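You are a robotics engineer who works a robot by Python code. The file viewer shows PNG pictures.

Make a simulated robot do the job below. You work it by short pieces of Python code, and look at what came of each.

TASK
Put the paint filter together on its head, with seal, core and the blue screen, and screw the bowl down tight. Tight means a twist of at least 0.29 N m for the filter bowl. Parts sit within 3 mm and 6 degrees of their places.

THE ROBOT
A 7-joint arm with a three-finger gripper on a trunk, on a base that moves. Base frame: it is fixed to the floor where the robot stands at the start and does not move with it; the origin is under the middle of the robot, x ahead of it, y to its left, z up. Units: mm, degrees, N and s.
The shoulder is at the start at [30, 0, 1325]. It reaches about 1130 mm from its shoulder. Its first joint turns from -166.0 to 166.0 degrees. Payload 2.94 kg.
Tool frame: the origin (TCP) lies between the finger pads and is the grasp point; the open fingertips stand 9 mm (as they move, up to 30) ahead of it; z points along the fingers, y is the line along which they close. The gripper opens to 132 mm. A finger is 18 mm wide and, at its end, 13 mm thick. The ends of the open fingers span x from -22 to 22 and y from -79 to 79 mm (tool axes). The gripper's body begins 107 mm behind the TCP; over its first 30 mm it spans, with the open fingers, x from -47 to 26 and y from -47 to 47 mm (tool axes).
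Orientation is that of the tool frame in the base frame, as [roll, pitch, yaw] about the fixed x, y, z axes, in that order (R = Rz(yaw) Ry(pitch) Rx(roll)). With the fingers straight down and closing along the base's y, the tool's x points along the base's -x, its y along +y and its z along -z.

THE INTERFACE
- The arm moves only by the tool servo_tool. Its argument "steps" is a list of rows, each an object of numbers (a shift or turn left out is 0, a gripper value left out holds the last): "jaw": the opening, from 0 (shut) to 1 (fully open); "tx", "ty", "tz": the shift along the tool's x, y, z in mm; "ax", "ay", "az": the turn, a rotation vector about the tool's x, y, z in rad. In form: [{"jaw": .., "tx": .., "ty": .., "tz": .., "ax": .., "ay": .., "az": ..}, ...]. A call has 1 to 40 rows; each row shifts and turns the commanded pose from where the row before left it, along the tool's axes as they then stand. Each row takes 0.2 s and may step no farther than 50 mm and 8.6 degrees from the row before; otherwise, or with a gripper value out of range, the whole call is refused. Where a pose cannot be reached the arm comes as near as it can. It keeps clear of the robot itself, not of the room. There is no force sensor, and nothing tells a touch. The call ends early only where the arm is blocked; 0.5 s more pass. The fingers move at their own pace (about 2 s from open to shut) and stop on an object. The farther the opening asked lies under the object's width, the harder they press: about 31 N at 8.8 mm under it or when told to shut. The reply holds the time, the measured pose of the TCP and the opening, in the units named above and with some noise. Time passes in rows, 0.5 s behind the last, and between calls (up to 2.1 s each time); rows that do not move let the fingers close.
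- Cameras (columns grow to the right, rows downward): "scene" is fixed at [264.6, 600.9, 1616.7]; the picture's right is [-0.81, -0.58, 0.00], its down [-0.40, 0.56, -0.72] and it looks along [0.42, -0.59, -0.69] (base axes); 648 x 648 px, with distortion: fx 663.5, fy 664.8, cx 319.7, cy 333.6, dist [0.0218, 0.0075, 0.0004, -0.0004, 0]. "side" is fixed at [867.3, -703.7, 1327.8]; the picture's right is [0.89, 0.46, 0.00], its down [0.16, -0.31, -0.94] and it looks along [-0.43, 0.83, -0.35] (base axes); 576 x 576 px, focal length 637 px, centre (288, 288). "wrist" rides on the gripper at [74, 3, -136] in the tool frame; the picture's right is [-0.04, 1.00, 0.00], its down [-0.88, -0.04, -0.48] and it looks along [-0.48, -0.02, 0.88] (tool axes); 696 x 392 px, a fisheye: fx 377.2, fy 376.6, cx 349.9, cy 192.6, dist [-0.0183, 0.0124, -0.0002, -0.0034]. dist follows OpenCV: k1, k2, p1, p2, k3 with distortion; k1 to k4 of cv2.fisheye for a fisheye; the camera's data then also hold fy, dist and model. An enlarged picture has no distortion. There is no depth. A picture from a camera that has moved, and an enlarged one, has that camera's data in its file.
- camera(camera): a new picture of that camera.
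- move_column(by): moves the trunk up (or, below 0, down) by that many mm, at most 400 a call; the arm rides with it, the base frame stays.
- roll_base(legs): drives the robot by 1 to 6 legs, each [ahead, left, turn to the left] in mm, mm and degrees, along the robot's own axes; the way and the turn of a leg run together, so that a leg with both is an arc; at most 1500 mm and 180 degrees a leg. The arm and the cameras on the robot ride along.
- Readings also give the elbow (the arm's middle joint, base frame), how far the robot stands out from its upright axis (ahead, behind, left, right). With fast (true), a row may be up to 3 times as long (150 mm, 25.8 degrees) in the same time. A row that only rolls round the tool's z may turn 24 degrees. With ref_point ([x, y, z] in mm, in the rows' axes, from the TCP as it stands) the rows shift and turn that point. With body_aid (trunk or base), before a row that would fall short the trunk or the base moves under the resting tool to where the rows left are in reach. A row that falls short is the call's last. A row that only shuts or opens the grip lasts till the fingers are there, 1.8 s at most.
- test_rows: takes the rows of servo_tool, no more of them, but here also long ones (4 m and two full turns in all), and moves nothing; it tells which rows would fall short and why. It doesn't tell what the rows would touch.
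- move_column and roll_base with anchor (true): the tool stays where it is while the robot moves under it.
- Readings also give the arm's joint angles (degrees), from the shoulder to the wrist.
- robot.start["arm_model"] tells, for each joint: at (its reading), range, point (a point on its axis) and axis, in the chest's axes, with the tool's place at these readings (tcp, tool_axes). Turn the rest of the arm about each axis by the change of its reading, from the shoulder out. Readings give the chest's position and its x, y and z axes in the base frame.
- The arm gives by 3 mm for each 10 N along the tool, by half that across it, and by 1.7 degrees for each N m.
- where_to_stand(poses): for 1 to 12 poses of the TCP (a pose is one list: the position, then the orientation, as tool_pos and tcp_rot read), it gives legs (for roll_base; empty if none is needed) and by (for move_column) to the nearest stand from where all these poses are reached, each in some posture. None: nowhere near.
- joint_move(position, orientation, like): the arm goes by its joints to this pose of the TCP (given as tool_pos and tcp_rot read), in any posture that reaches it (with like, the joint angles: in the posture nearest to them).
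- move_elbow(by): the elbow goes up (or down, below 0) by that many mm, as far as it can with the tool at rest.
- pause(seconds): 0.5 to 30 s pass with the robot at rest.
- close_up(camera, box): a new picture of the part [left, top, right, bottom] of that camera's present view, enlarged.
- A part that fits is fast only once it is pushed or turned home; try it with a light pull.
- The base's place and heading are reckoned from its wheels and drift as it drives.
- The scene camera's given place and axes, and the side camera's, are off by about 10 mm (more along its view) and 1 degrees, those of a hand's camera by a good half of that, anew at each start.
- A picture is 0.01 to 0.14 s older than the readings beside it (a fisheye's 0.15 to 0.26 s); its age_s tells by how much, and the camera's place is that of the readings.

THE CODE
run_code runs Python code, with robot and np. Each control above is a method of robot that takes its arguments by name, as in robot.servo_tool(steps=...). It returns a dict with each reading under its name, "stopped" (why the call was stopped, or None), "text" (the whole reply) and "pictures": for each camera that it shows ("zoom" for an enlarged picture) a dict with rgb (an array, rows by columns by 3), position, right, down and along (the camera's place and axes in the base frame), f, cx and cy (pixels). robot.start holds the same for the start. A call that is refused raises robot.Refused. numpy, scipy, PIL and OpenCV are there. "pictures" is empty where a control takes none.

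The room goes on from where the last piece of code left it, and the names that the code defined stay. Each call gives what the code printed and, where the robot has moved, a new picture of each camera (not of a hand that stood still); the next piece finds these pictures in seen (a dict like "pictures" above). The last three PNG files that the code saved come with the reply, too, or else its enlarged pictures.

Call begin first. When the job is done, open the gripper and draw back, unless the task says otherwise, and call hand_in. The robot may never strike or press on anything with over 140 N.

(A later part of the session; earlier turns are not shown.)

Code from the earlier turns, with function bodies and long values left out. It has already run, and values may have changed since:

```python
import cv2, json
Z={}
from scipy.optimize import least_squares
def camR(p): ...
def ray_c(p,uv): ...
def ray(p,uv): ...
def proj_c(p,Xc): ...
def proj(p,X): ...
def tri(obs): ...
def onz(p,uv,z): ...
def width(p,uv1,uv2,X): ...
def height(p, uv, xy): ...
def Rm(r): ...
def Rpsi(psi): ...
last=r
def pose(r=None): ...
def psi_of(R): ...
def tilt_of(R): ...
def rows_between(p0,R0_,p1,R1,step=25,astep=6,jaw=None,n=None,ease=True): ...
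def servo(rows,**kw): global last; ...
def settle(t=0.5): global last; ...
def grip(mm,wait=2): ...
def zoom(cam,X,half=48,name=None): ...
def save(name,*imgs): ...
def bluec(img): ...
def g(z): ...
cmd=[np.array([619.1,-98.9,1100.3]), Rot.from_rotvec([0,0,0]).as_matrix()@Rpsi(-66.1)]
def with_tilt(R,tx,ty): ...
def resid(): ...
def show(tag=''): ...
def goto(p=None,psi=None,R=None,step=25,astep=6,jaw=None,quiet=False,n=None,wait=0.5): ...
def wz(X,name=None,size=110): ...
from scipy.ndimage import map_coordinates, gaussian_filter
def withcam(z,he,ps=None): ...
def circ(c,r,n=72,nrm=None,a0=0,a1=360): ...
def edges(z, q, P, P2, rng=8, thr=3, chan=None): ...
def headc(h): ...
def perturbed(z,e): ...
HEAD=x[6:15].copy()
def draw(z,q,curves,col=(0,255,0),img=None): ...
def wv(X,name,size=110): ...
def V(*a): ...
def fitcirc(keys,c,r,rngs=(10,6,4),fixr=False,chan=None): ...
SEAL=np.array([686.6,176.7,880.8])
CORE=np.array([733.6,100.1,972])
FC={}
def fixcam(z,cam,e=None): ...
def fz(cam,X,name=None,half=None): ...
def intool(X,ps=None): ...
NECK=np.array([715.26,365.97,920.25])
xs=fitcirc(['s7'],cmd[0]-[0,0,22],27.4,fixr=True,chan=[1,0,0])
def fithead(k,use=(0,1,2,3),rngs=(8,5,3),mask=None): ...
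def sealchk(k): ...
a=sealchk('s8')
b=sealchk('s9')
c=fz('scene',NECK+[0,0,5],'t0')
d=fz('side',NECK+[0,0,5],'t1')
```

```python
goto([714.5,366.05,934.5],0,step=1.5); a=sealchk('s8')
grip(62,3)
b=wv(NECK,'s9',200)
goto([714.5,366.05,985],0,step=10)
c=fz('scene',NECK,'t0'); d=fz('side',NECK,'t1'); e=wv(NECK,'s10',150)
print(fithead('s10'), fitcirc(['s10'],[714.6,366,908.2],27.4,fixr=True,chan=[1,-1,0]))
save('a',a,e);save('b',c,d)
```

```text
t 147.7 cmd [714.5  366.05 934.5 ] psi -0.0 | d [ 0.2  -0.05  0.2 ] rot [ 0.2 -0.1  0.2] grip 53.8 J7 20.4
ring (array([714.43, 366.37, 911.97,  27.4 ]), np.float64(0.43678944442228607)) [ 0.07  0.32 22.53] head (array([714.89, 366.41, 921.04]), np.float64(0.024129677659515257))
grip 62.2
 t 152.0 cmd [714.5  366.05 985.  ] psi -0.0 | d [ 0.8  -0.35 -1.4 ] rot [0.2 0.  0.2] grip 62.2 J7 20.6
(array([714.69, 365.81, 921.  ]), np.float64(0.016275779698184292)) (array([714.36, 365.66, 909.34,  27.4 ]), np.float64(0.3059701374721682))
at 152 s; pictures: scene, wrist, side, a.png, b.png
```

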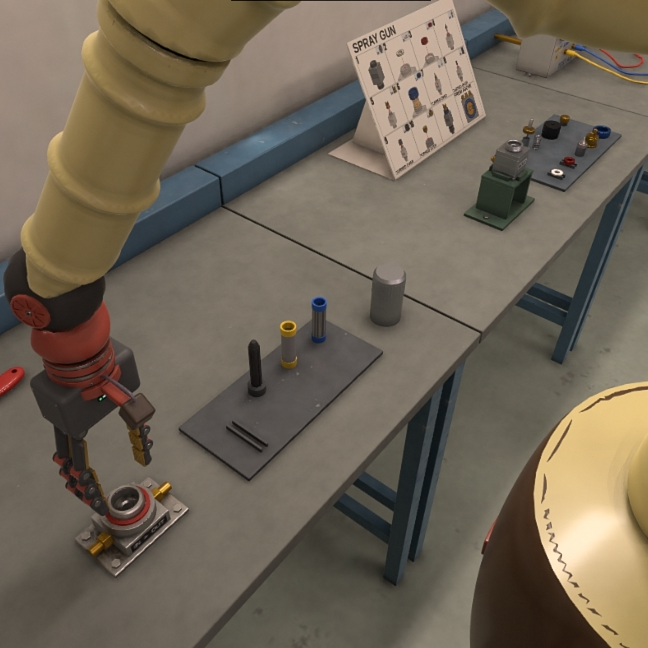

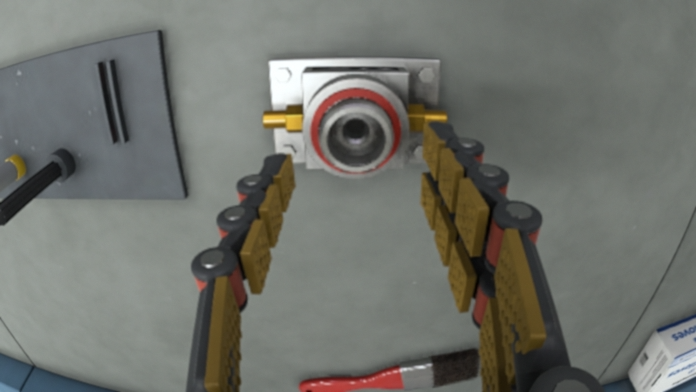

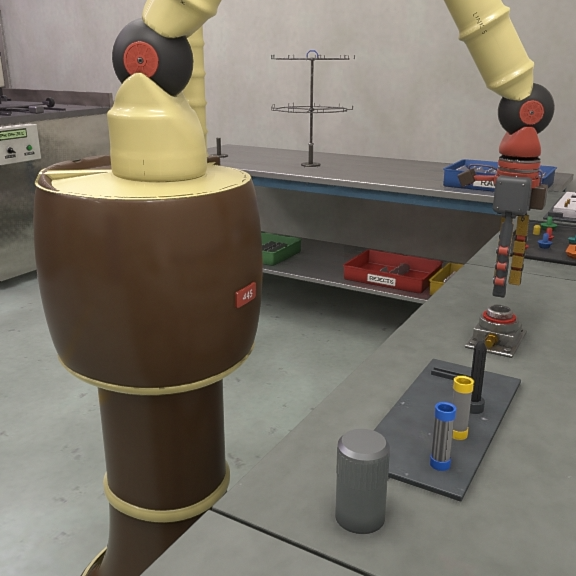

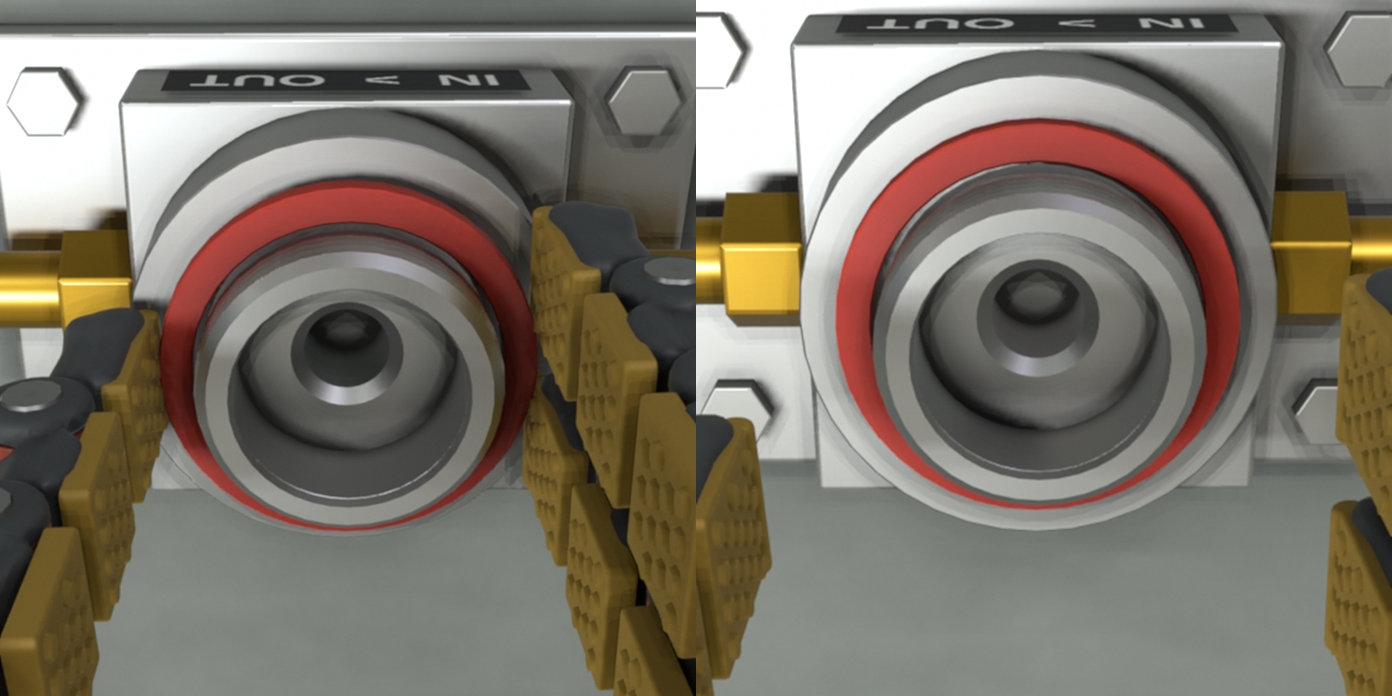

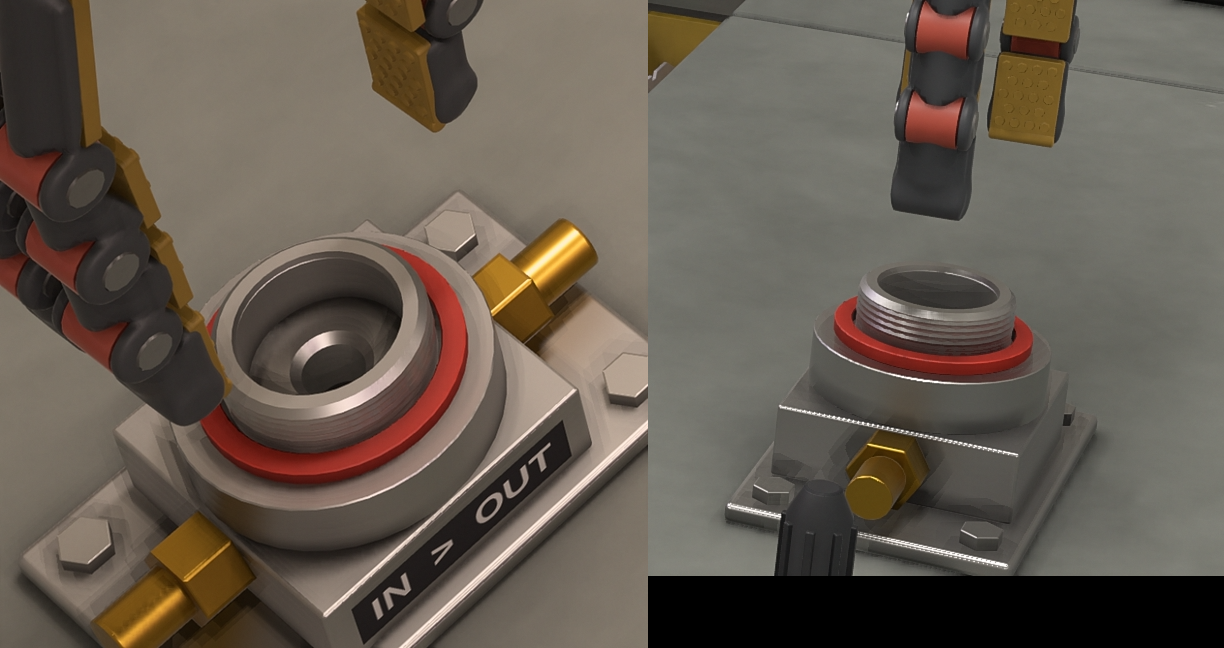

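```python
goto([714.5,366.05,1040],0,jaw=40/132)
goto([733.6,100.1,1040],0)
goto([733.6,100.1,1008],0,step=10)
a=wv([733.6,100.1,935],'c3',200)
b=fz('scene',[733.6,100.1,940],'t0',70); c=fz('side',[733.6,100.1,940],'t1',60)
cv=[circ(CORE,3.7,24),circ([733.6,100.1,883.5],14),circ([733.6,100.1,960],8.4,24)]
print(fitcirc(['c3'],CORE,3.7,rngs=(8,5,3),fixr=False), fitcirc(['c0','c1','c2','c3'],CORE,3.7,rngs=(8,5,3)),fitcirc(['c0','c1','c2','c3'],[733.6,100.1,883.5],14,rngs=(8,5,3)))
save('a',a,draw(a,a,cv));save('b',draw(b,b,cv),draw(c,c,cv))
```

```text
t 154.0 cmd [ 714.5   366.05 1040.  ] psi -0.0 | d [ 1.2   0.15 -1.7 ] rot [0.2 0.  0.2] grip 40.2 J7 20.7
 t 157.6 cmd [ 733.6  100.1 1040. ] psi -0.0 | d [ 2.3 -0.7 -0.5] rot [0.3 0.  0.2] grip 40.2 J7 -5.5
 t 159.7 cmd [ 733.6  100.1 1008. ] psi -0.0 | d [ 1.4  0.5 -0.2] rot [0.3 0.  0.2] grip 40.2 J7 -5.5
(array([ 1962.41,   109.64, -1790.31,    70.03]), np.float64(0.661586658679675)) (array([733.8 ,  99.95, 971.96,   3.89]), np.float64(1.1258107244554107)) (array([733.18, 100.11, 883.82,  13.75]), np.float64(0.931836785494261))
at 160 s; pictures: scene, wrist, side, a.png, b.png
```

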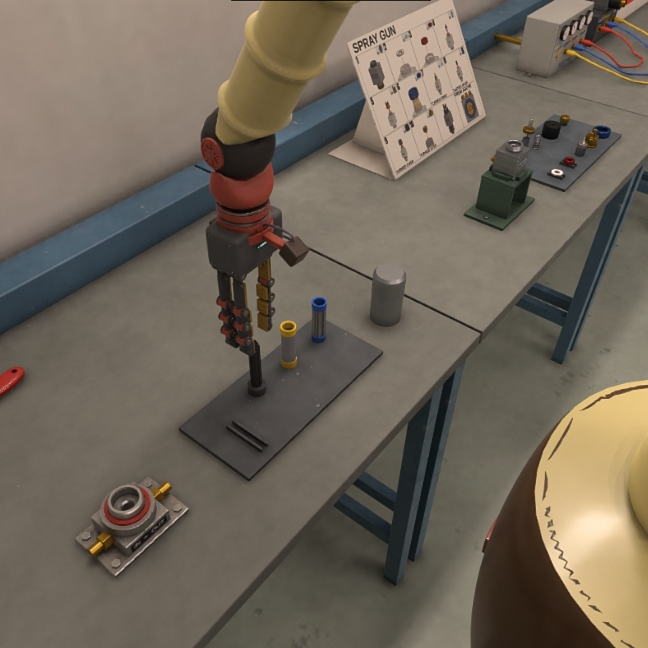

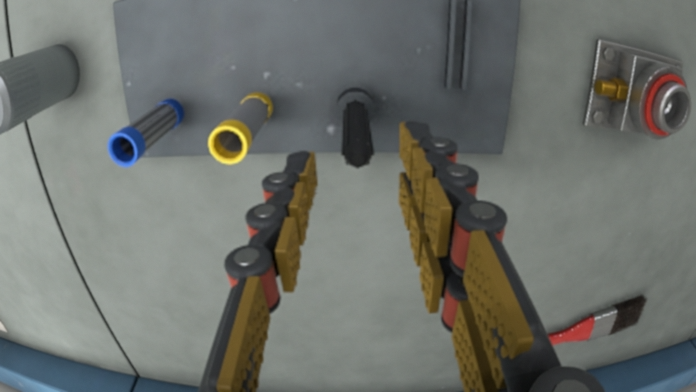

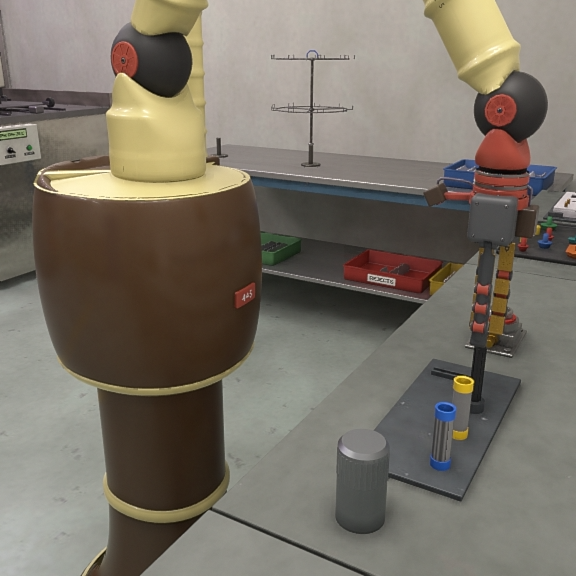

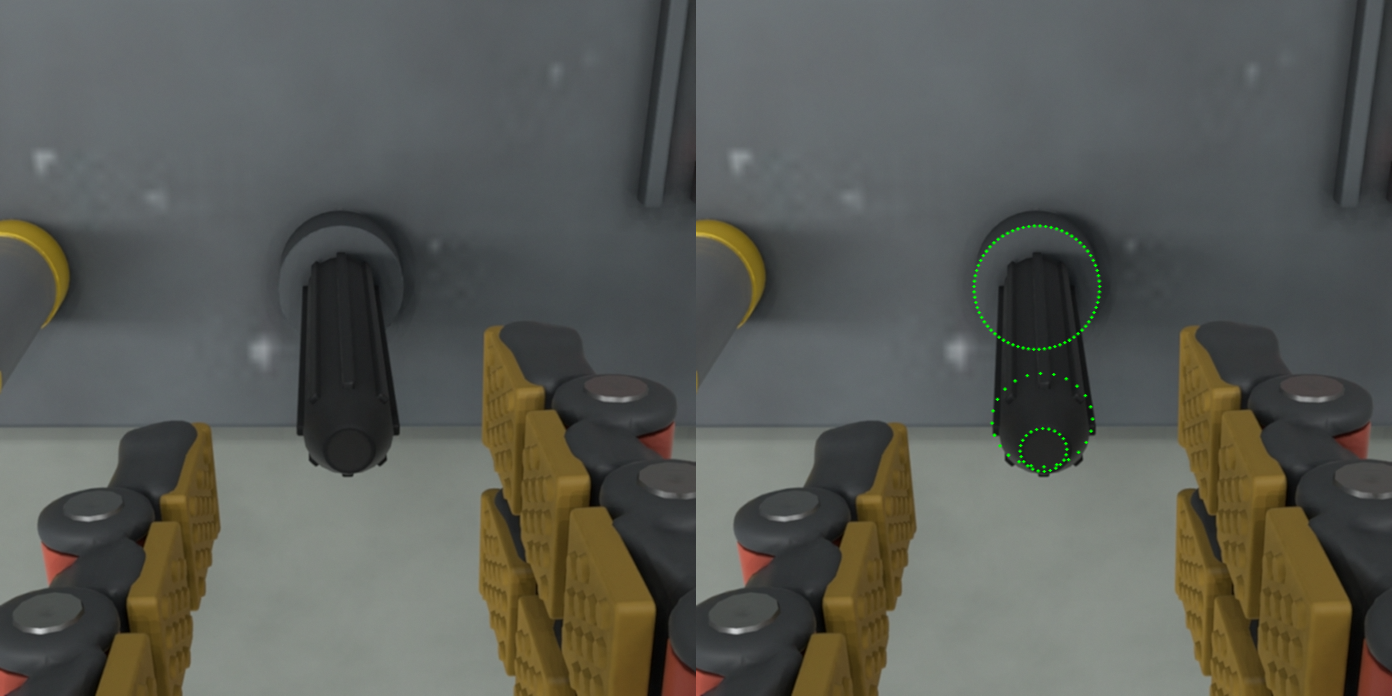

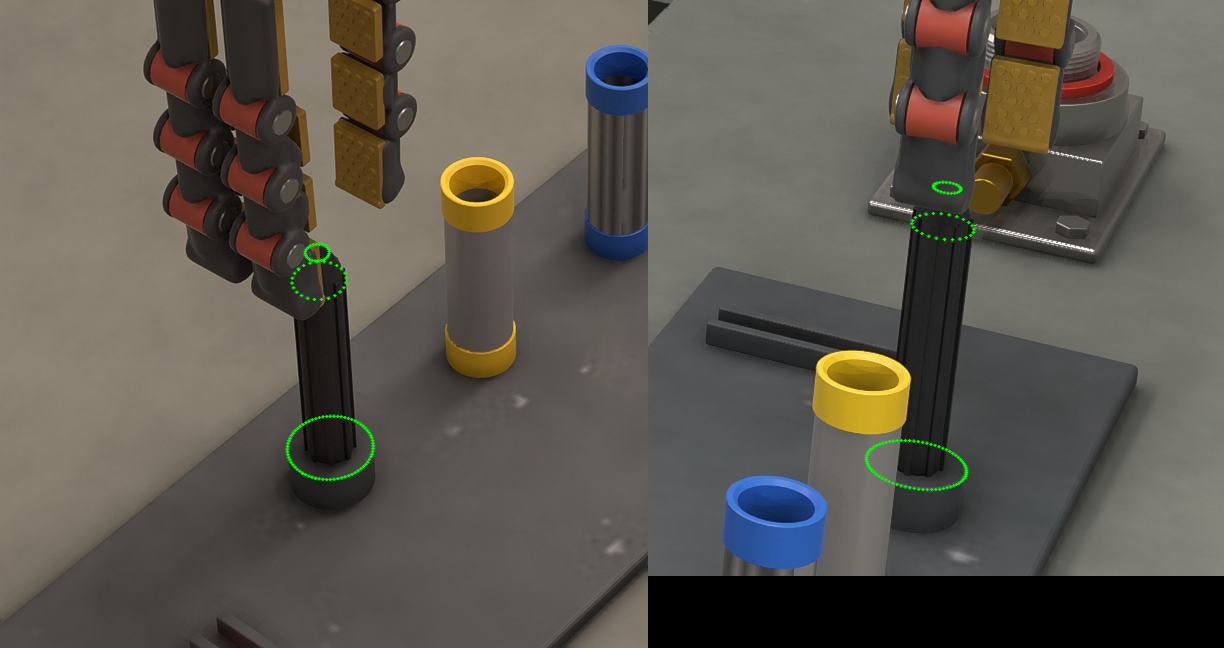

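```python
goto([733.7,99.7,957],0,step=8)
grip(22,2); grip(17,2); grip(8,4); show()
a=wv([733.6,100.1,950],'c4',220)
goto([733.7,99.7,965],0,step=2)
b=fz('scene',[733.6,100.1,920],'t0',60); c=fz('side',[733.6,100.1,920],'t1',55)
save('a',a,wv([733.6,100.1,958],'c5',220));save('b',b,c)
```

```text
t 162.3 cmd [733.7  99.7 957. ] psi -0.0 | d [ 2.5 -0.1 -0.6] rot [0.3 0.  0.2] grip 40.2 J7 -5.7
grip 22.2
grip 17.4
grip 16.3
 t 168.2 cmd [733.7  99.7 957. ] psi -0.0 | d [ 2.8 -0.6 -0.8] rot [0.3 0.  0.2] grip 16.3 J7 -6.0
 t 170.1 cmd [733.7  99.7 965. ] psi -0.0 | d [ 1.5  0.3 -1.2] rot [0.3 0.  0.2] grip 16.1 J7 -6.0
at 170 s; pictures: scene, wrist, side, a.png, b.png
```

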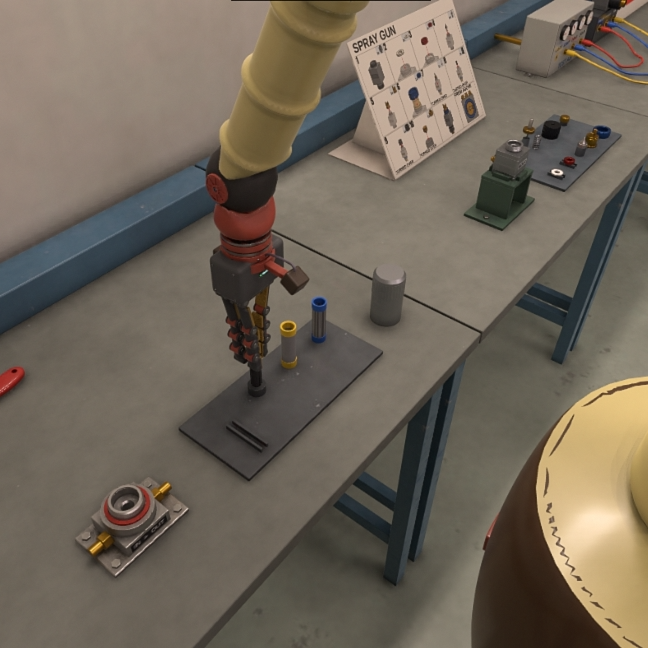

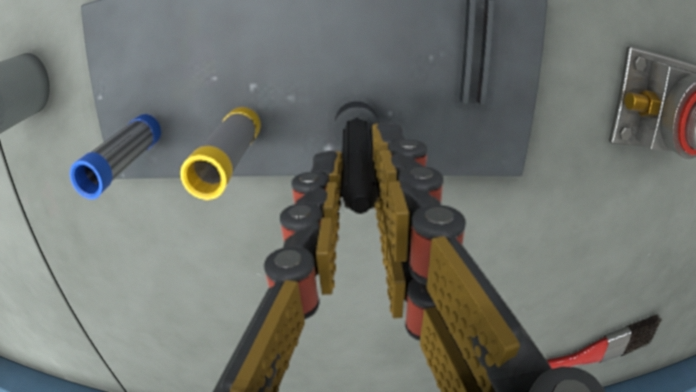

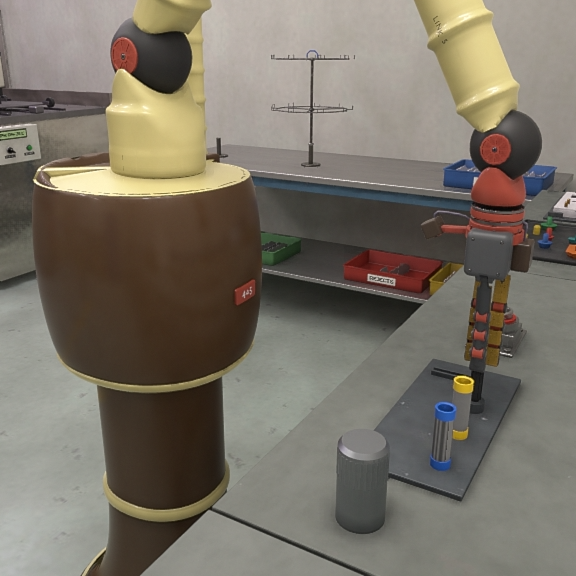

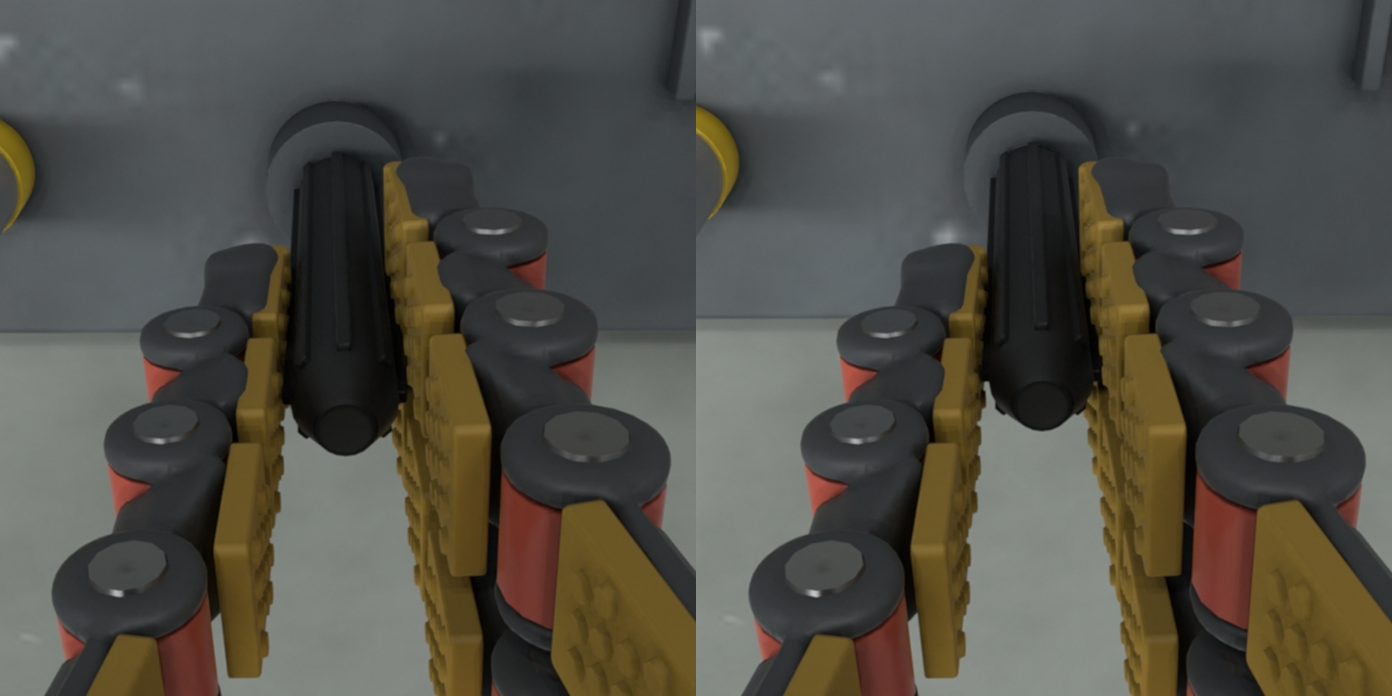

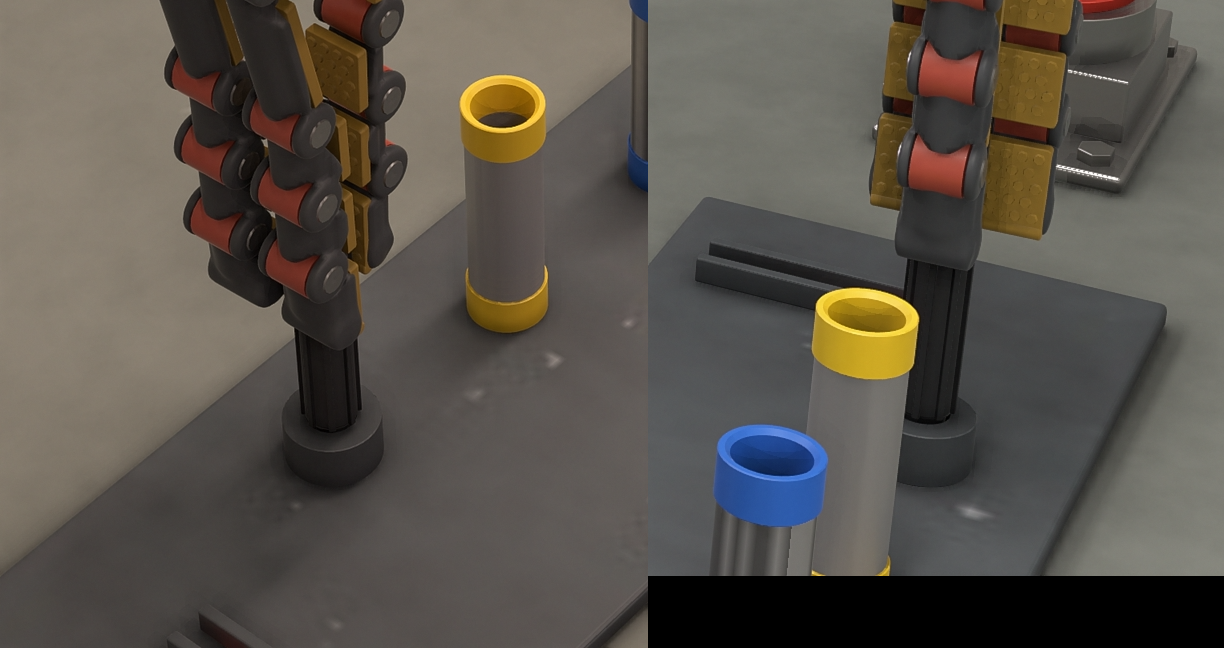

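```python
print(last['text'])
for k,uv in [('c4',(345,428)),('c5',(347,405))]:
    z=Z[k]; print(k,z['f'],height(z,uv,[733.7,100.1]))
b=robot.close_up(camera='scene',box=[205,335,315,445])['pictures']['zoom']
c=robot.close_up(camera='side',box=[420,330,516,426])['pictures']['zoom']
def crop(z,x0,y0,x1,y1,s=3,gain=1.0): return np.clip(cv2.resize(z['rgb'][y0:y1,x0:x1],None,fx=s,fy=s,interpolation=cv2.INTER_CUBIC)*gain,0,255)
save('a',crop(Z['sc_core'],220,200,390,380,4,2.),crop(b,220,200,390,380,4,2.))
save('b',crop(Z['sd_core'],270,340,420,520,4,2.),crop(c,270,340,420,520,4,2.))
w=wv(cmd[0]-[0,0,10],'c6',110); save('c',crop(w,0,0,696,696,1,1.8))
```

```text
time_s: 170.1
tool_pos: [735.2, 100.0, 963.8]
tcp_rot: [179.7, 0.0, -179.8]
grip_width: 16.1
joint angles: [5.3, 32.6, 31.3, 87.7, 0.8, 28.1, -6.0]
elbow: [497.2, 119.1, 1580.9]
trunk travel left (down, up): [-394.0, 146.0]
robot x, y, heading: [125.2, 150.8, 0.1]
stands out: [662.0, 295.0, 280.0, 270.0]
chest position: [136.3, 148.0, 1329.4]
chest axes: [[1.0, 0.0032, -0.0055], [-0.0032, 1.0, -0.0005], [0.0055, 0.0005, 1.0]]
c4 1112.7 [733.7   99.88 971.69]
c5 1112.7 [733.7  100.28 973.86]
at 170 s; pictures: a.png, b.png, c.png
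```

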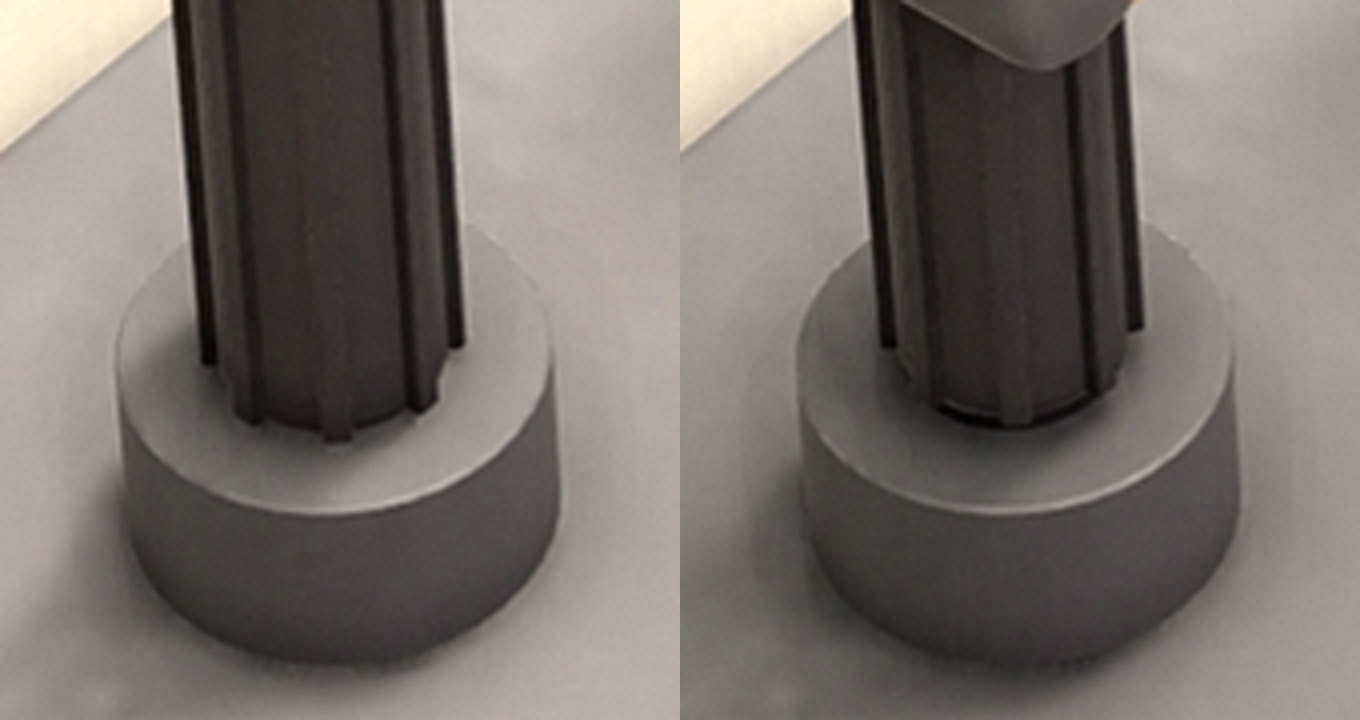

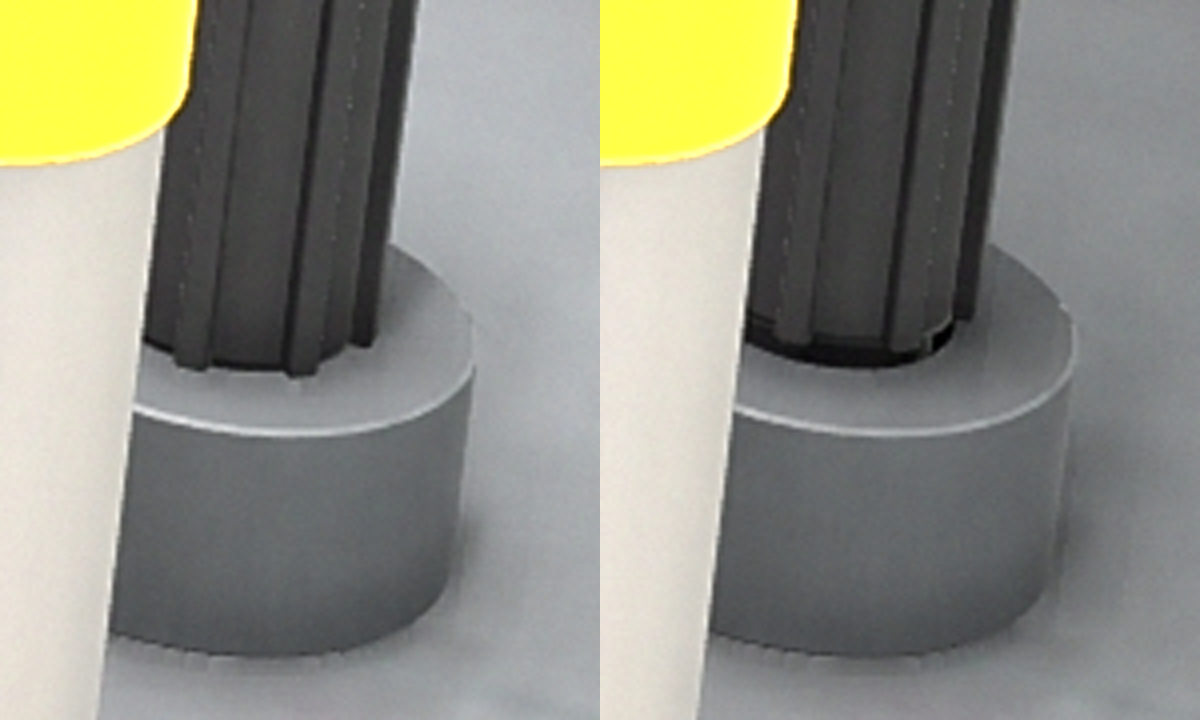

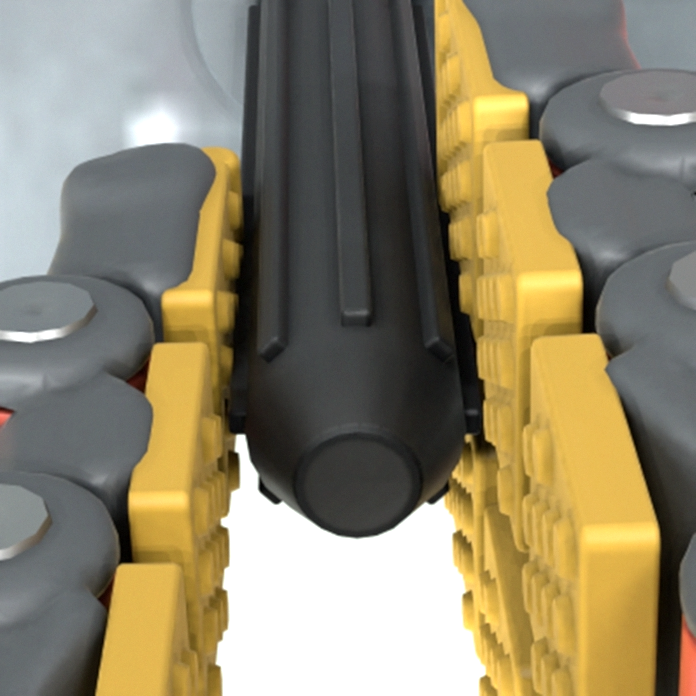

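```python
def corechk(k):
    z=wv(cmd[0]-[0,0,7],k,220)
    def tm(ref,box):
        x0,y0,x1,y1=box; res=cv2.matchTemplate(g(z)[max(y0-60,0):y1+60,x0-20:x1+20],g(ref)[y0:y1,x0:x1],cv2.TM_CCOEFF_NORMED)
        _,mx,_,loc=cv2.minMaxLoc(res); return (loc[0]-20,loc[1]-(y0-max(y0-60,0)),round(mx,2))
    print('core top shift',tm(Z['c5'],(305,300,390,440)),'background',tm(Z['c5'],(100,55,170,105)),'grip',last['grip_width'])
    return z
corechk('c6'); grip(0,4); corechk('c6')
for dz in [3,3]:
    goto(cmd[0]+[0,0,dz],step=1); a=corechk('c6')
b=robot.close_up(camera='scene',box=[205,335,315,445])['pictures']['zoom']
c=robot.close_up(camera='side',box=[420,330,516,426])['pictures']['zoom']
save('a',crop(b,220,200,390,380,4,2.),crop(c,270,340,420,520,4,2.));save('b',a)
```

```text
core top shift (3, 0, 1.0) background (3, 0, 0.98) grip 16.1
grip 16.1
core top shift (4, 0, 1.0) background (3, 0, 0.98) grip 16.1
 t 173.5 cmd [733.7  99.7 968. ] psi -0.0 | d [ 0.5  0.  -1.3] rot [0.3 0.  0.2] grip 16.1 J7 -6.0
core top shift (4, 0, 1.0) background (7, -2, 0.98) grip 16.1
 t 175.5 cmd [733.7  99.7 971. ] psi -0.0 | d [ 1.6 -0.1 -0.7] rot [0.3 0.  0.2] grip 16.1 J7 -6.0
core top shift (4, 0, 1.0) background (9, -6, 0.98) grip 16.1
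at 175 s; pictures: scene, wrist, side, a.png, b.png
```

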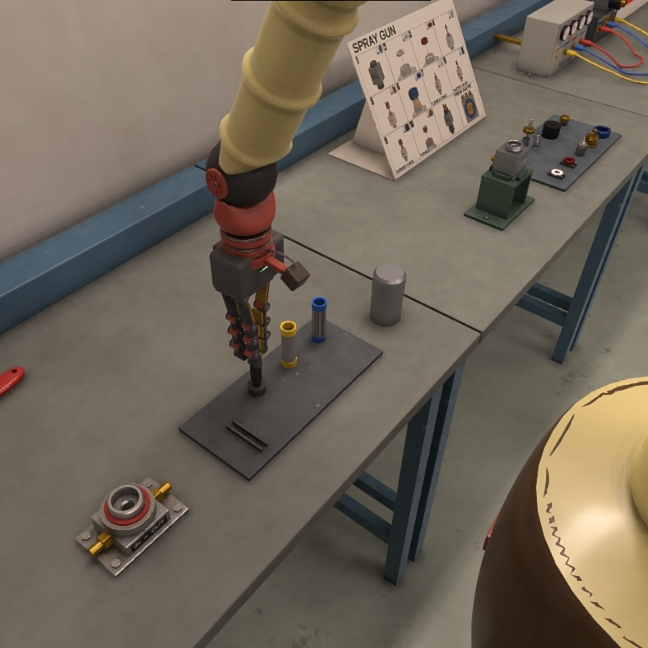

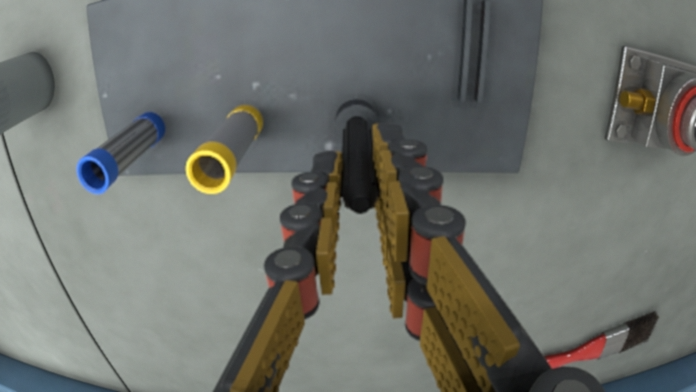

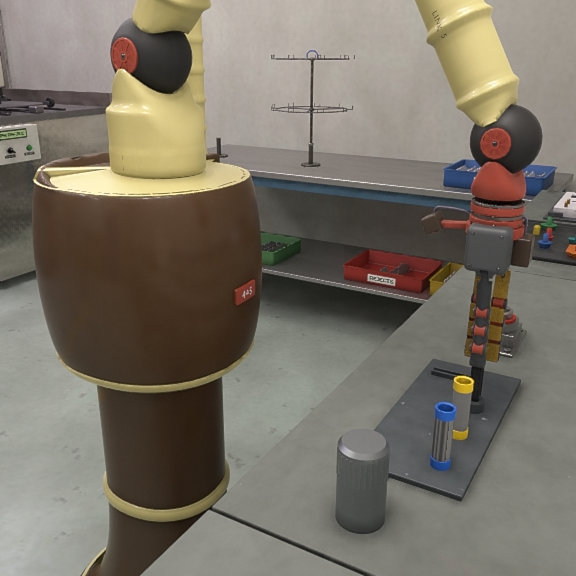

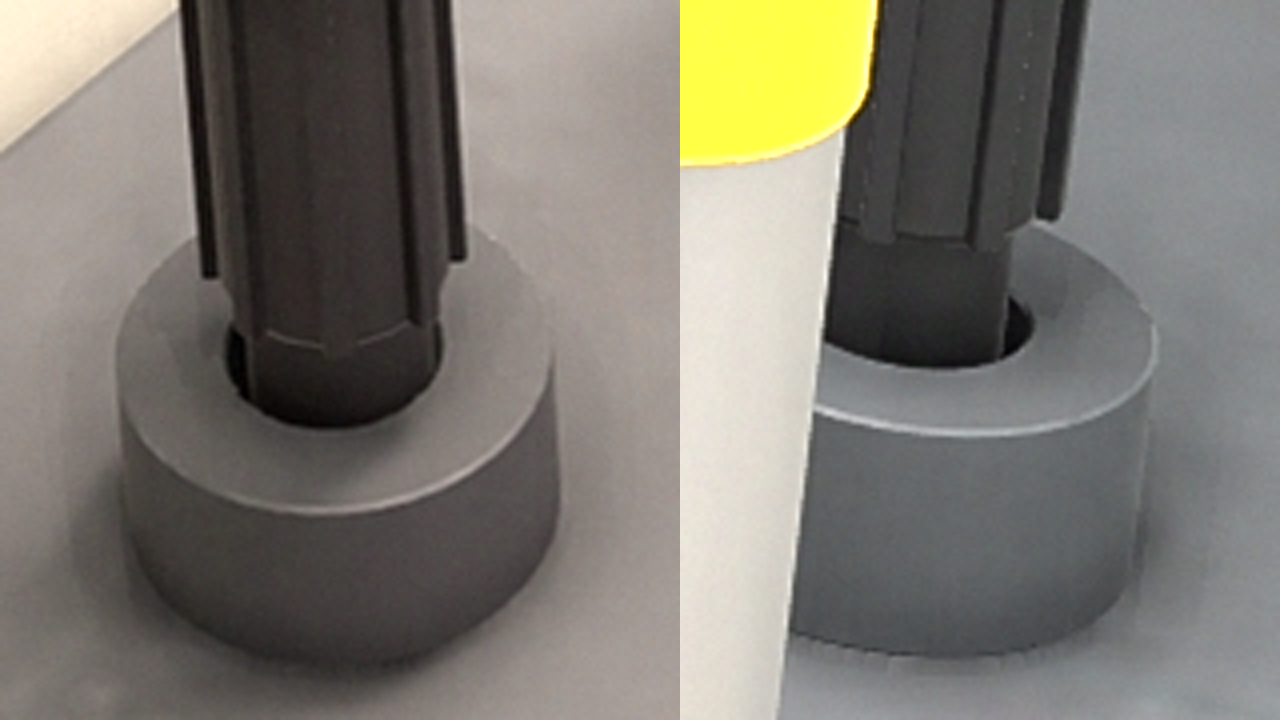

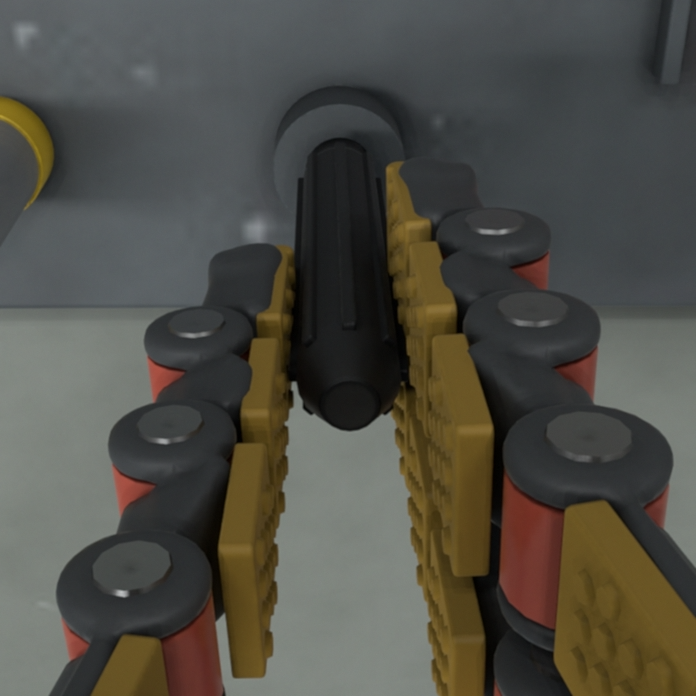

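```python
goto([733.7,99.7,985],step=2); corechk('c6')
goto([733.7,99.7,1030],step=10); a=corechk('c6')
goto([714.7,366,1035],step=20); a=corechk('c6')
b=fz('scene',cmd[0]-[0,0,85],'t0'); c=fz('side',cmd[0]-[0,0,85],'t1')
w=wv(cmd[0]-[0,0,60],'c7',150)
print(fithead('c7',(1,2,3)))
save('a',crop(w,0,0,696,696,1,1.3));save('b',b,c)
```

```text
t 178.0 cmd [733.7  99.7 985. ] psi -0.0 | d [ 1.4  0.  -1.1] rot [0.3 0.  0.2] grip 16.1 J7 -5.9
core top shift (4, 0, 1.0) background (14, -22, 0.97) grip 16.1
 t 180.4 cmd [ 733.7   99.7 1030. ] psi -0.0 | d [ 1.7 -0.6 -0.8] rot [0.3 0.  0.2] grip 16.1 J7 -5.9
core top shift (4, 0, 1.0) background (-6, -55, 0.29) grip 16.1
 t 184.5 cmd [ 714.7  366.  1035. ] psi -0.0 | d [ 1.1  2.6 -1.2] rot [0.3 0.  0.2] grip 16.1 J7 20.6
core top shift (4, 0, 1.0) background (-20, 5, 0.45) grip 16.1
(array([714.21, 364.26, 921.22]), np.float64(0.12162926628388002))
at 184 s; pictures: scene, wrist, side, a.png, b.png
```

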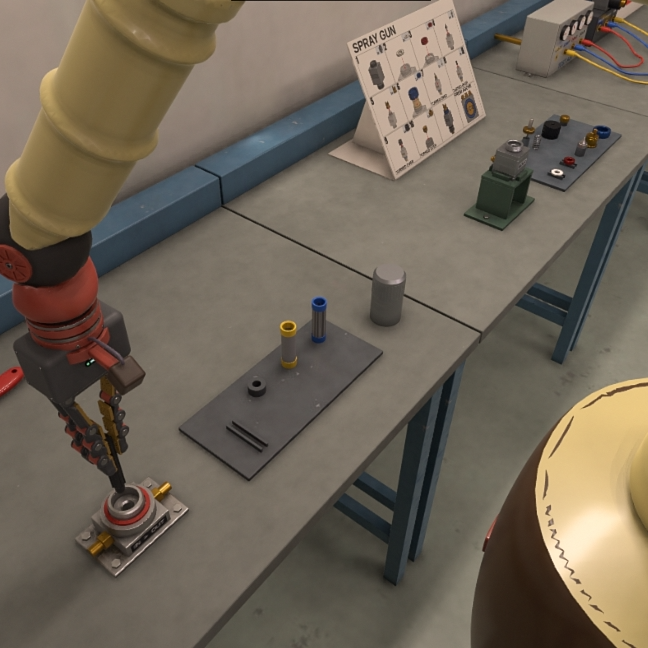

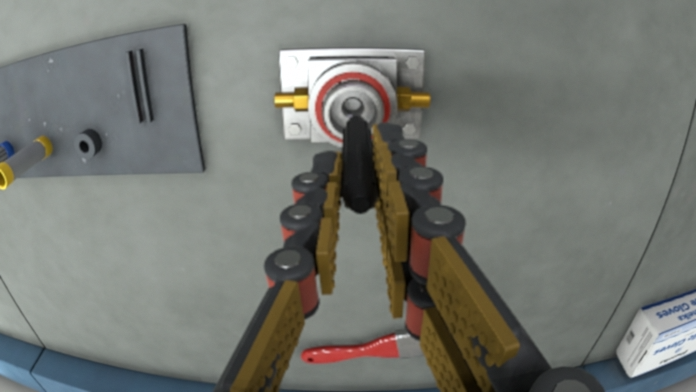

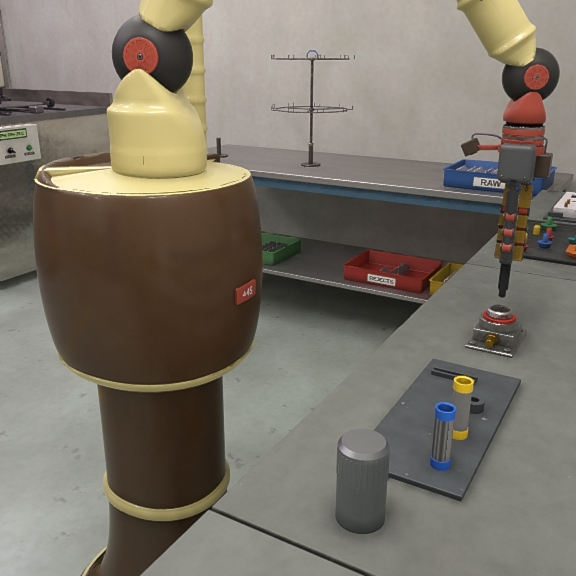

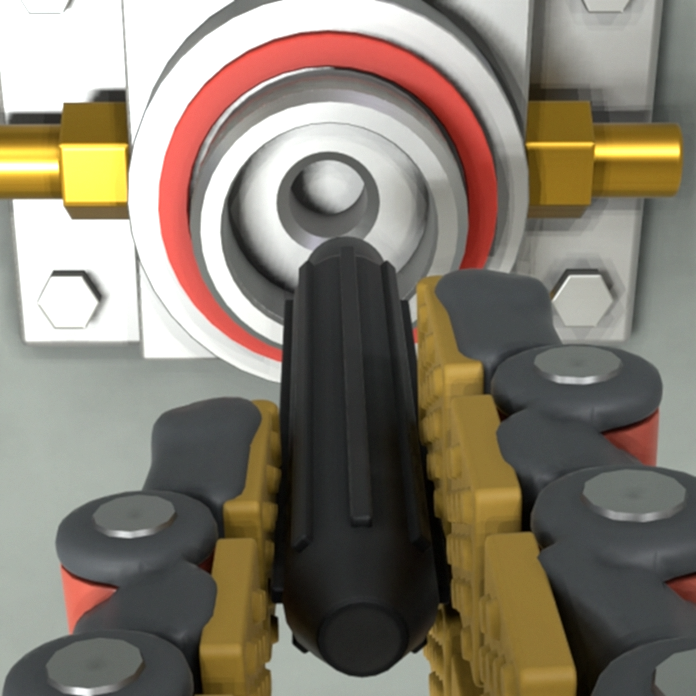

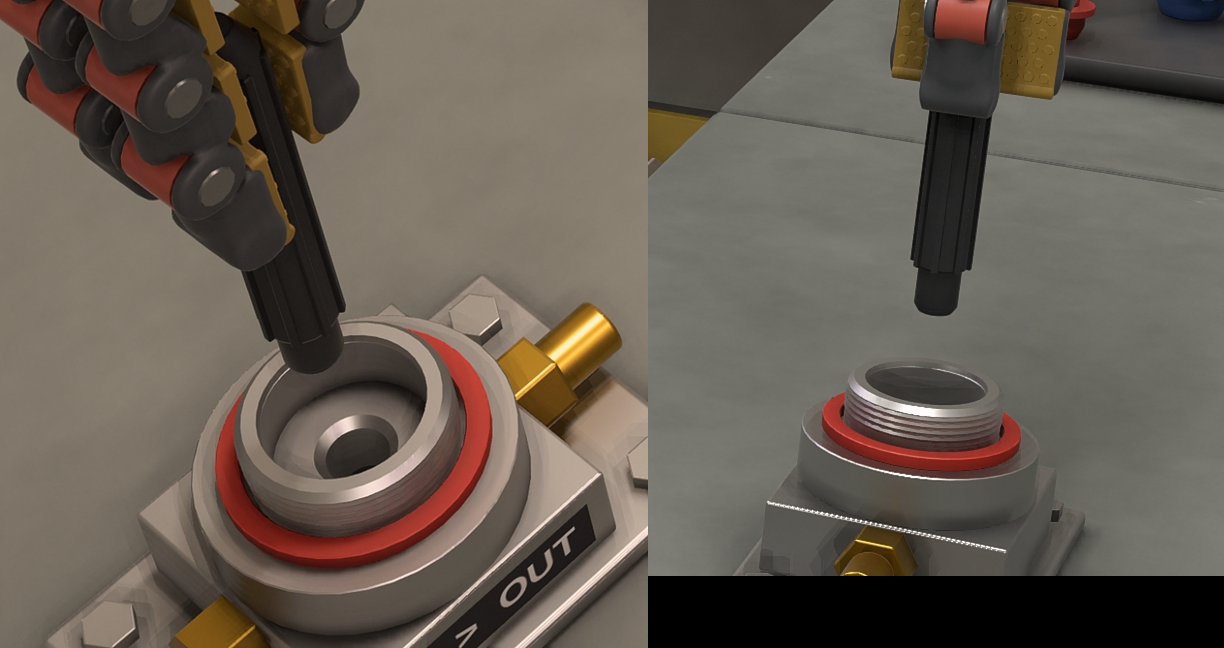

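```python
settle(1.5)
# local registration of the fixed cameras on the head (rotation only)
def reg(k,cam,use=(1,2,3)):
    z=Z[k]; e=FC[cam].copy(); cs=[circ(c,r) for i,(c,r) in enumerate(headc(HEAD)) if i in use]
    e0=e.copy()
    for rng in (5,3,2):
        E=[edges(z,fixcam(z,cam,e),P,None,rng) for P in cs]
        def f(e): return np.r_[np.concatenate([((proj(fixcam(z,cam,e),P)-q)*nn).sum(1)[ok] for P,(q,nn,ok) in zip(cs,E)]),(e-e0)/[1,1,1,.01,.01,.01]]
        s=least_squares(f,e,loss='cauchy'); e=s.x
    print(cam,e-e0,np.median(np.abs(s.fun))); return e
FC0={k:v.copy() for k,v in FC.items()}
FC['scene']=reg('sc_head','scene',(0,1,2,3)); FC['side']=reg('sd_head','side',(1,2,3))
save('c',*[draw(Z[k],fixcam(Z[k],cam),[circ(c,r) for c,r in headc(HEAD)]) for k,cam in [('sc_head','scene'),('sd_head','side')]])
def sil(z,A,B,r,n=25):
    P=A+np.linspace(0,1,n)[:,None]*(B-A); ax=(B-A)/np.linalg.norm(B-A)
    v=P-z['position']; vp=v-np.outer(v@ax,ax); dist=np.linalg.norm(vp,axis=1,keepdims=True); vp/=dist
    s=np.cross(vp,ax); k=r/dist
    return [P+r*(sg*s*np.sqrt(1-k*k)-vp*k) for sg in (1,-1)]
def ledges(z,P,rng,thr=2):
    if 'sm' not in z: z['sm']=gaussian_filter(z['rgb'].astype(np.float32),(1,1,0))
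    uv=proj(z,P); tg=uv[-1]-uv[0]; nn=np.array([tg[1],-tg[0]])/np.linalg.norm(tg)
    ss=np.arange(-rng,rng+.01,0.25); pts=uv[:,None]+nn*ss[None,:,None]
    prof=np.stack([map_coordinates(z['sm'][...,c],[pts[...,1],pts[...,0]],order=1,mode='nearest') for c in range(3)],-1)
    gr=np.linalg.norm(np.gradient(prof,0.25,axis=1),axis=2)/1.732
    j=(gr*np.exp(-0.5*(ss/rng)**2)).argmax(1); i=np.arange(len(uv)); Hh,W=z['rgb'].shape[:2]
    ok=(gr[i,j]>thr)&(j>0)&(j<len(ss)-1)&(uv[:,0]>rng)&(uv[:,0]<W-rng)&(uv[:,1]>rng)&(uv[:,1]<Hh-rng)
    return pts[i,j],nn,ok
def fitaxis(segs,xy,z0,rngs=(8,5,3),tp=3.0):
    # segs: (picture, zlo, zhi, radius); axis = xy + tilt*(z-z0)
    x=np.r_[xy,0,0,[s[3] for s in segs]]
    def mod(x):
        pt=lambda zz: np.r_[x[:2]+np.radians(x[2:4])*(zz-z0),zz]
        return [(s[0],P) for i,s in enumerate(segs) for P in sil(s[0],pt(s[1]),pt(s[2]),x[4+i])]
    for rng in rngs:
        E=[ledges(z,P,rng) for z,P in mod(x)]
        def f(x): return np.r_[np.concatenate([((proj(z,P)-e)@nn)[ok] for (z,P),(e,nn,ok) in zip(mod(x),E)]),x[2:4]/tp,(x[4:]-[s[3] for s in segs])/0.3]
        s=least_squares(f,x,loss='cauchy');x=s.x
    ims={}
    for z,P in mod(x): ims[id(z)]=draw(z,z,[P],img=ims.get(id(z)))
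    print('axis at z=%.1f:'%z0,x[:2],'lean(top) deg',x[2:4],'r',x[4:],'res %.2f'%np.median(np.abs(s.fun)))
    return x,list(ims.values())
b=fz('scene',cmd[0]-[0,0,85],'t0'); c=fz('side',cmd[0]-[0,0,85],'t1'); w=wv(cmd[0]-[0,0,60],'c7',150)
print(fithead('c7',(1,2,3)))
print('shoulder',height(c,(297,266),[715.3,366]),'tip',height(c,(289,309),[715.3,366]))
x,ims=fitaxis([(b,959,972,8.3),(b,945,953,6),(c,959,1000,8.3),(c,945,953,6)],[715.3,367],943)
save('a',*ims)
```

```text
scene [-0.27 -0.77 -1.43 -0.   -0.   -0.  ] 0.04477204992412303
side [-0.63  3.69 -1.78 -0.   -0.    0.  ] 0.09077425026819146
(array([714.09, 364.3 , 921.23]), np.float64(0.1339188333583527))
shoulder [716.61 366.18 956.09] tip [715.87 366.08 942.9 ]
axis at z=943.0: [714.9  367.96] lean(top) deg [ 0.55 -0.41] r [8.17 6.01 8.35 5.9 ] res 0.02
at 186 s; pictures: scene, wrist, side, c.png, a.png
```

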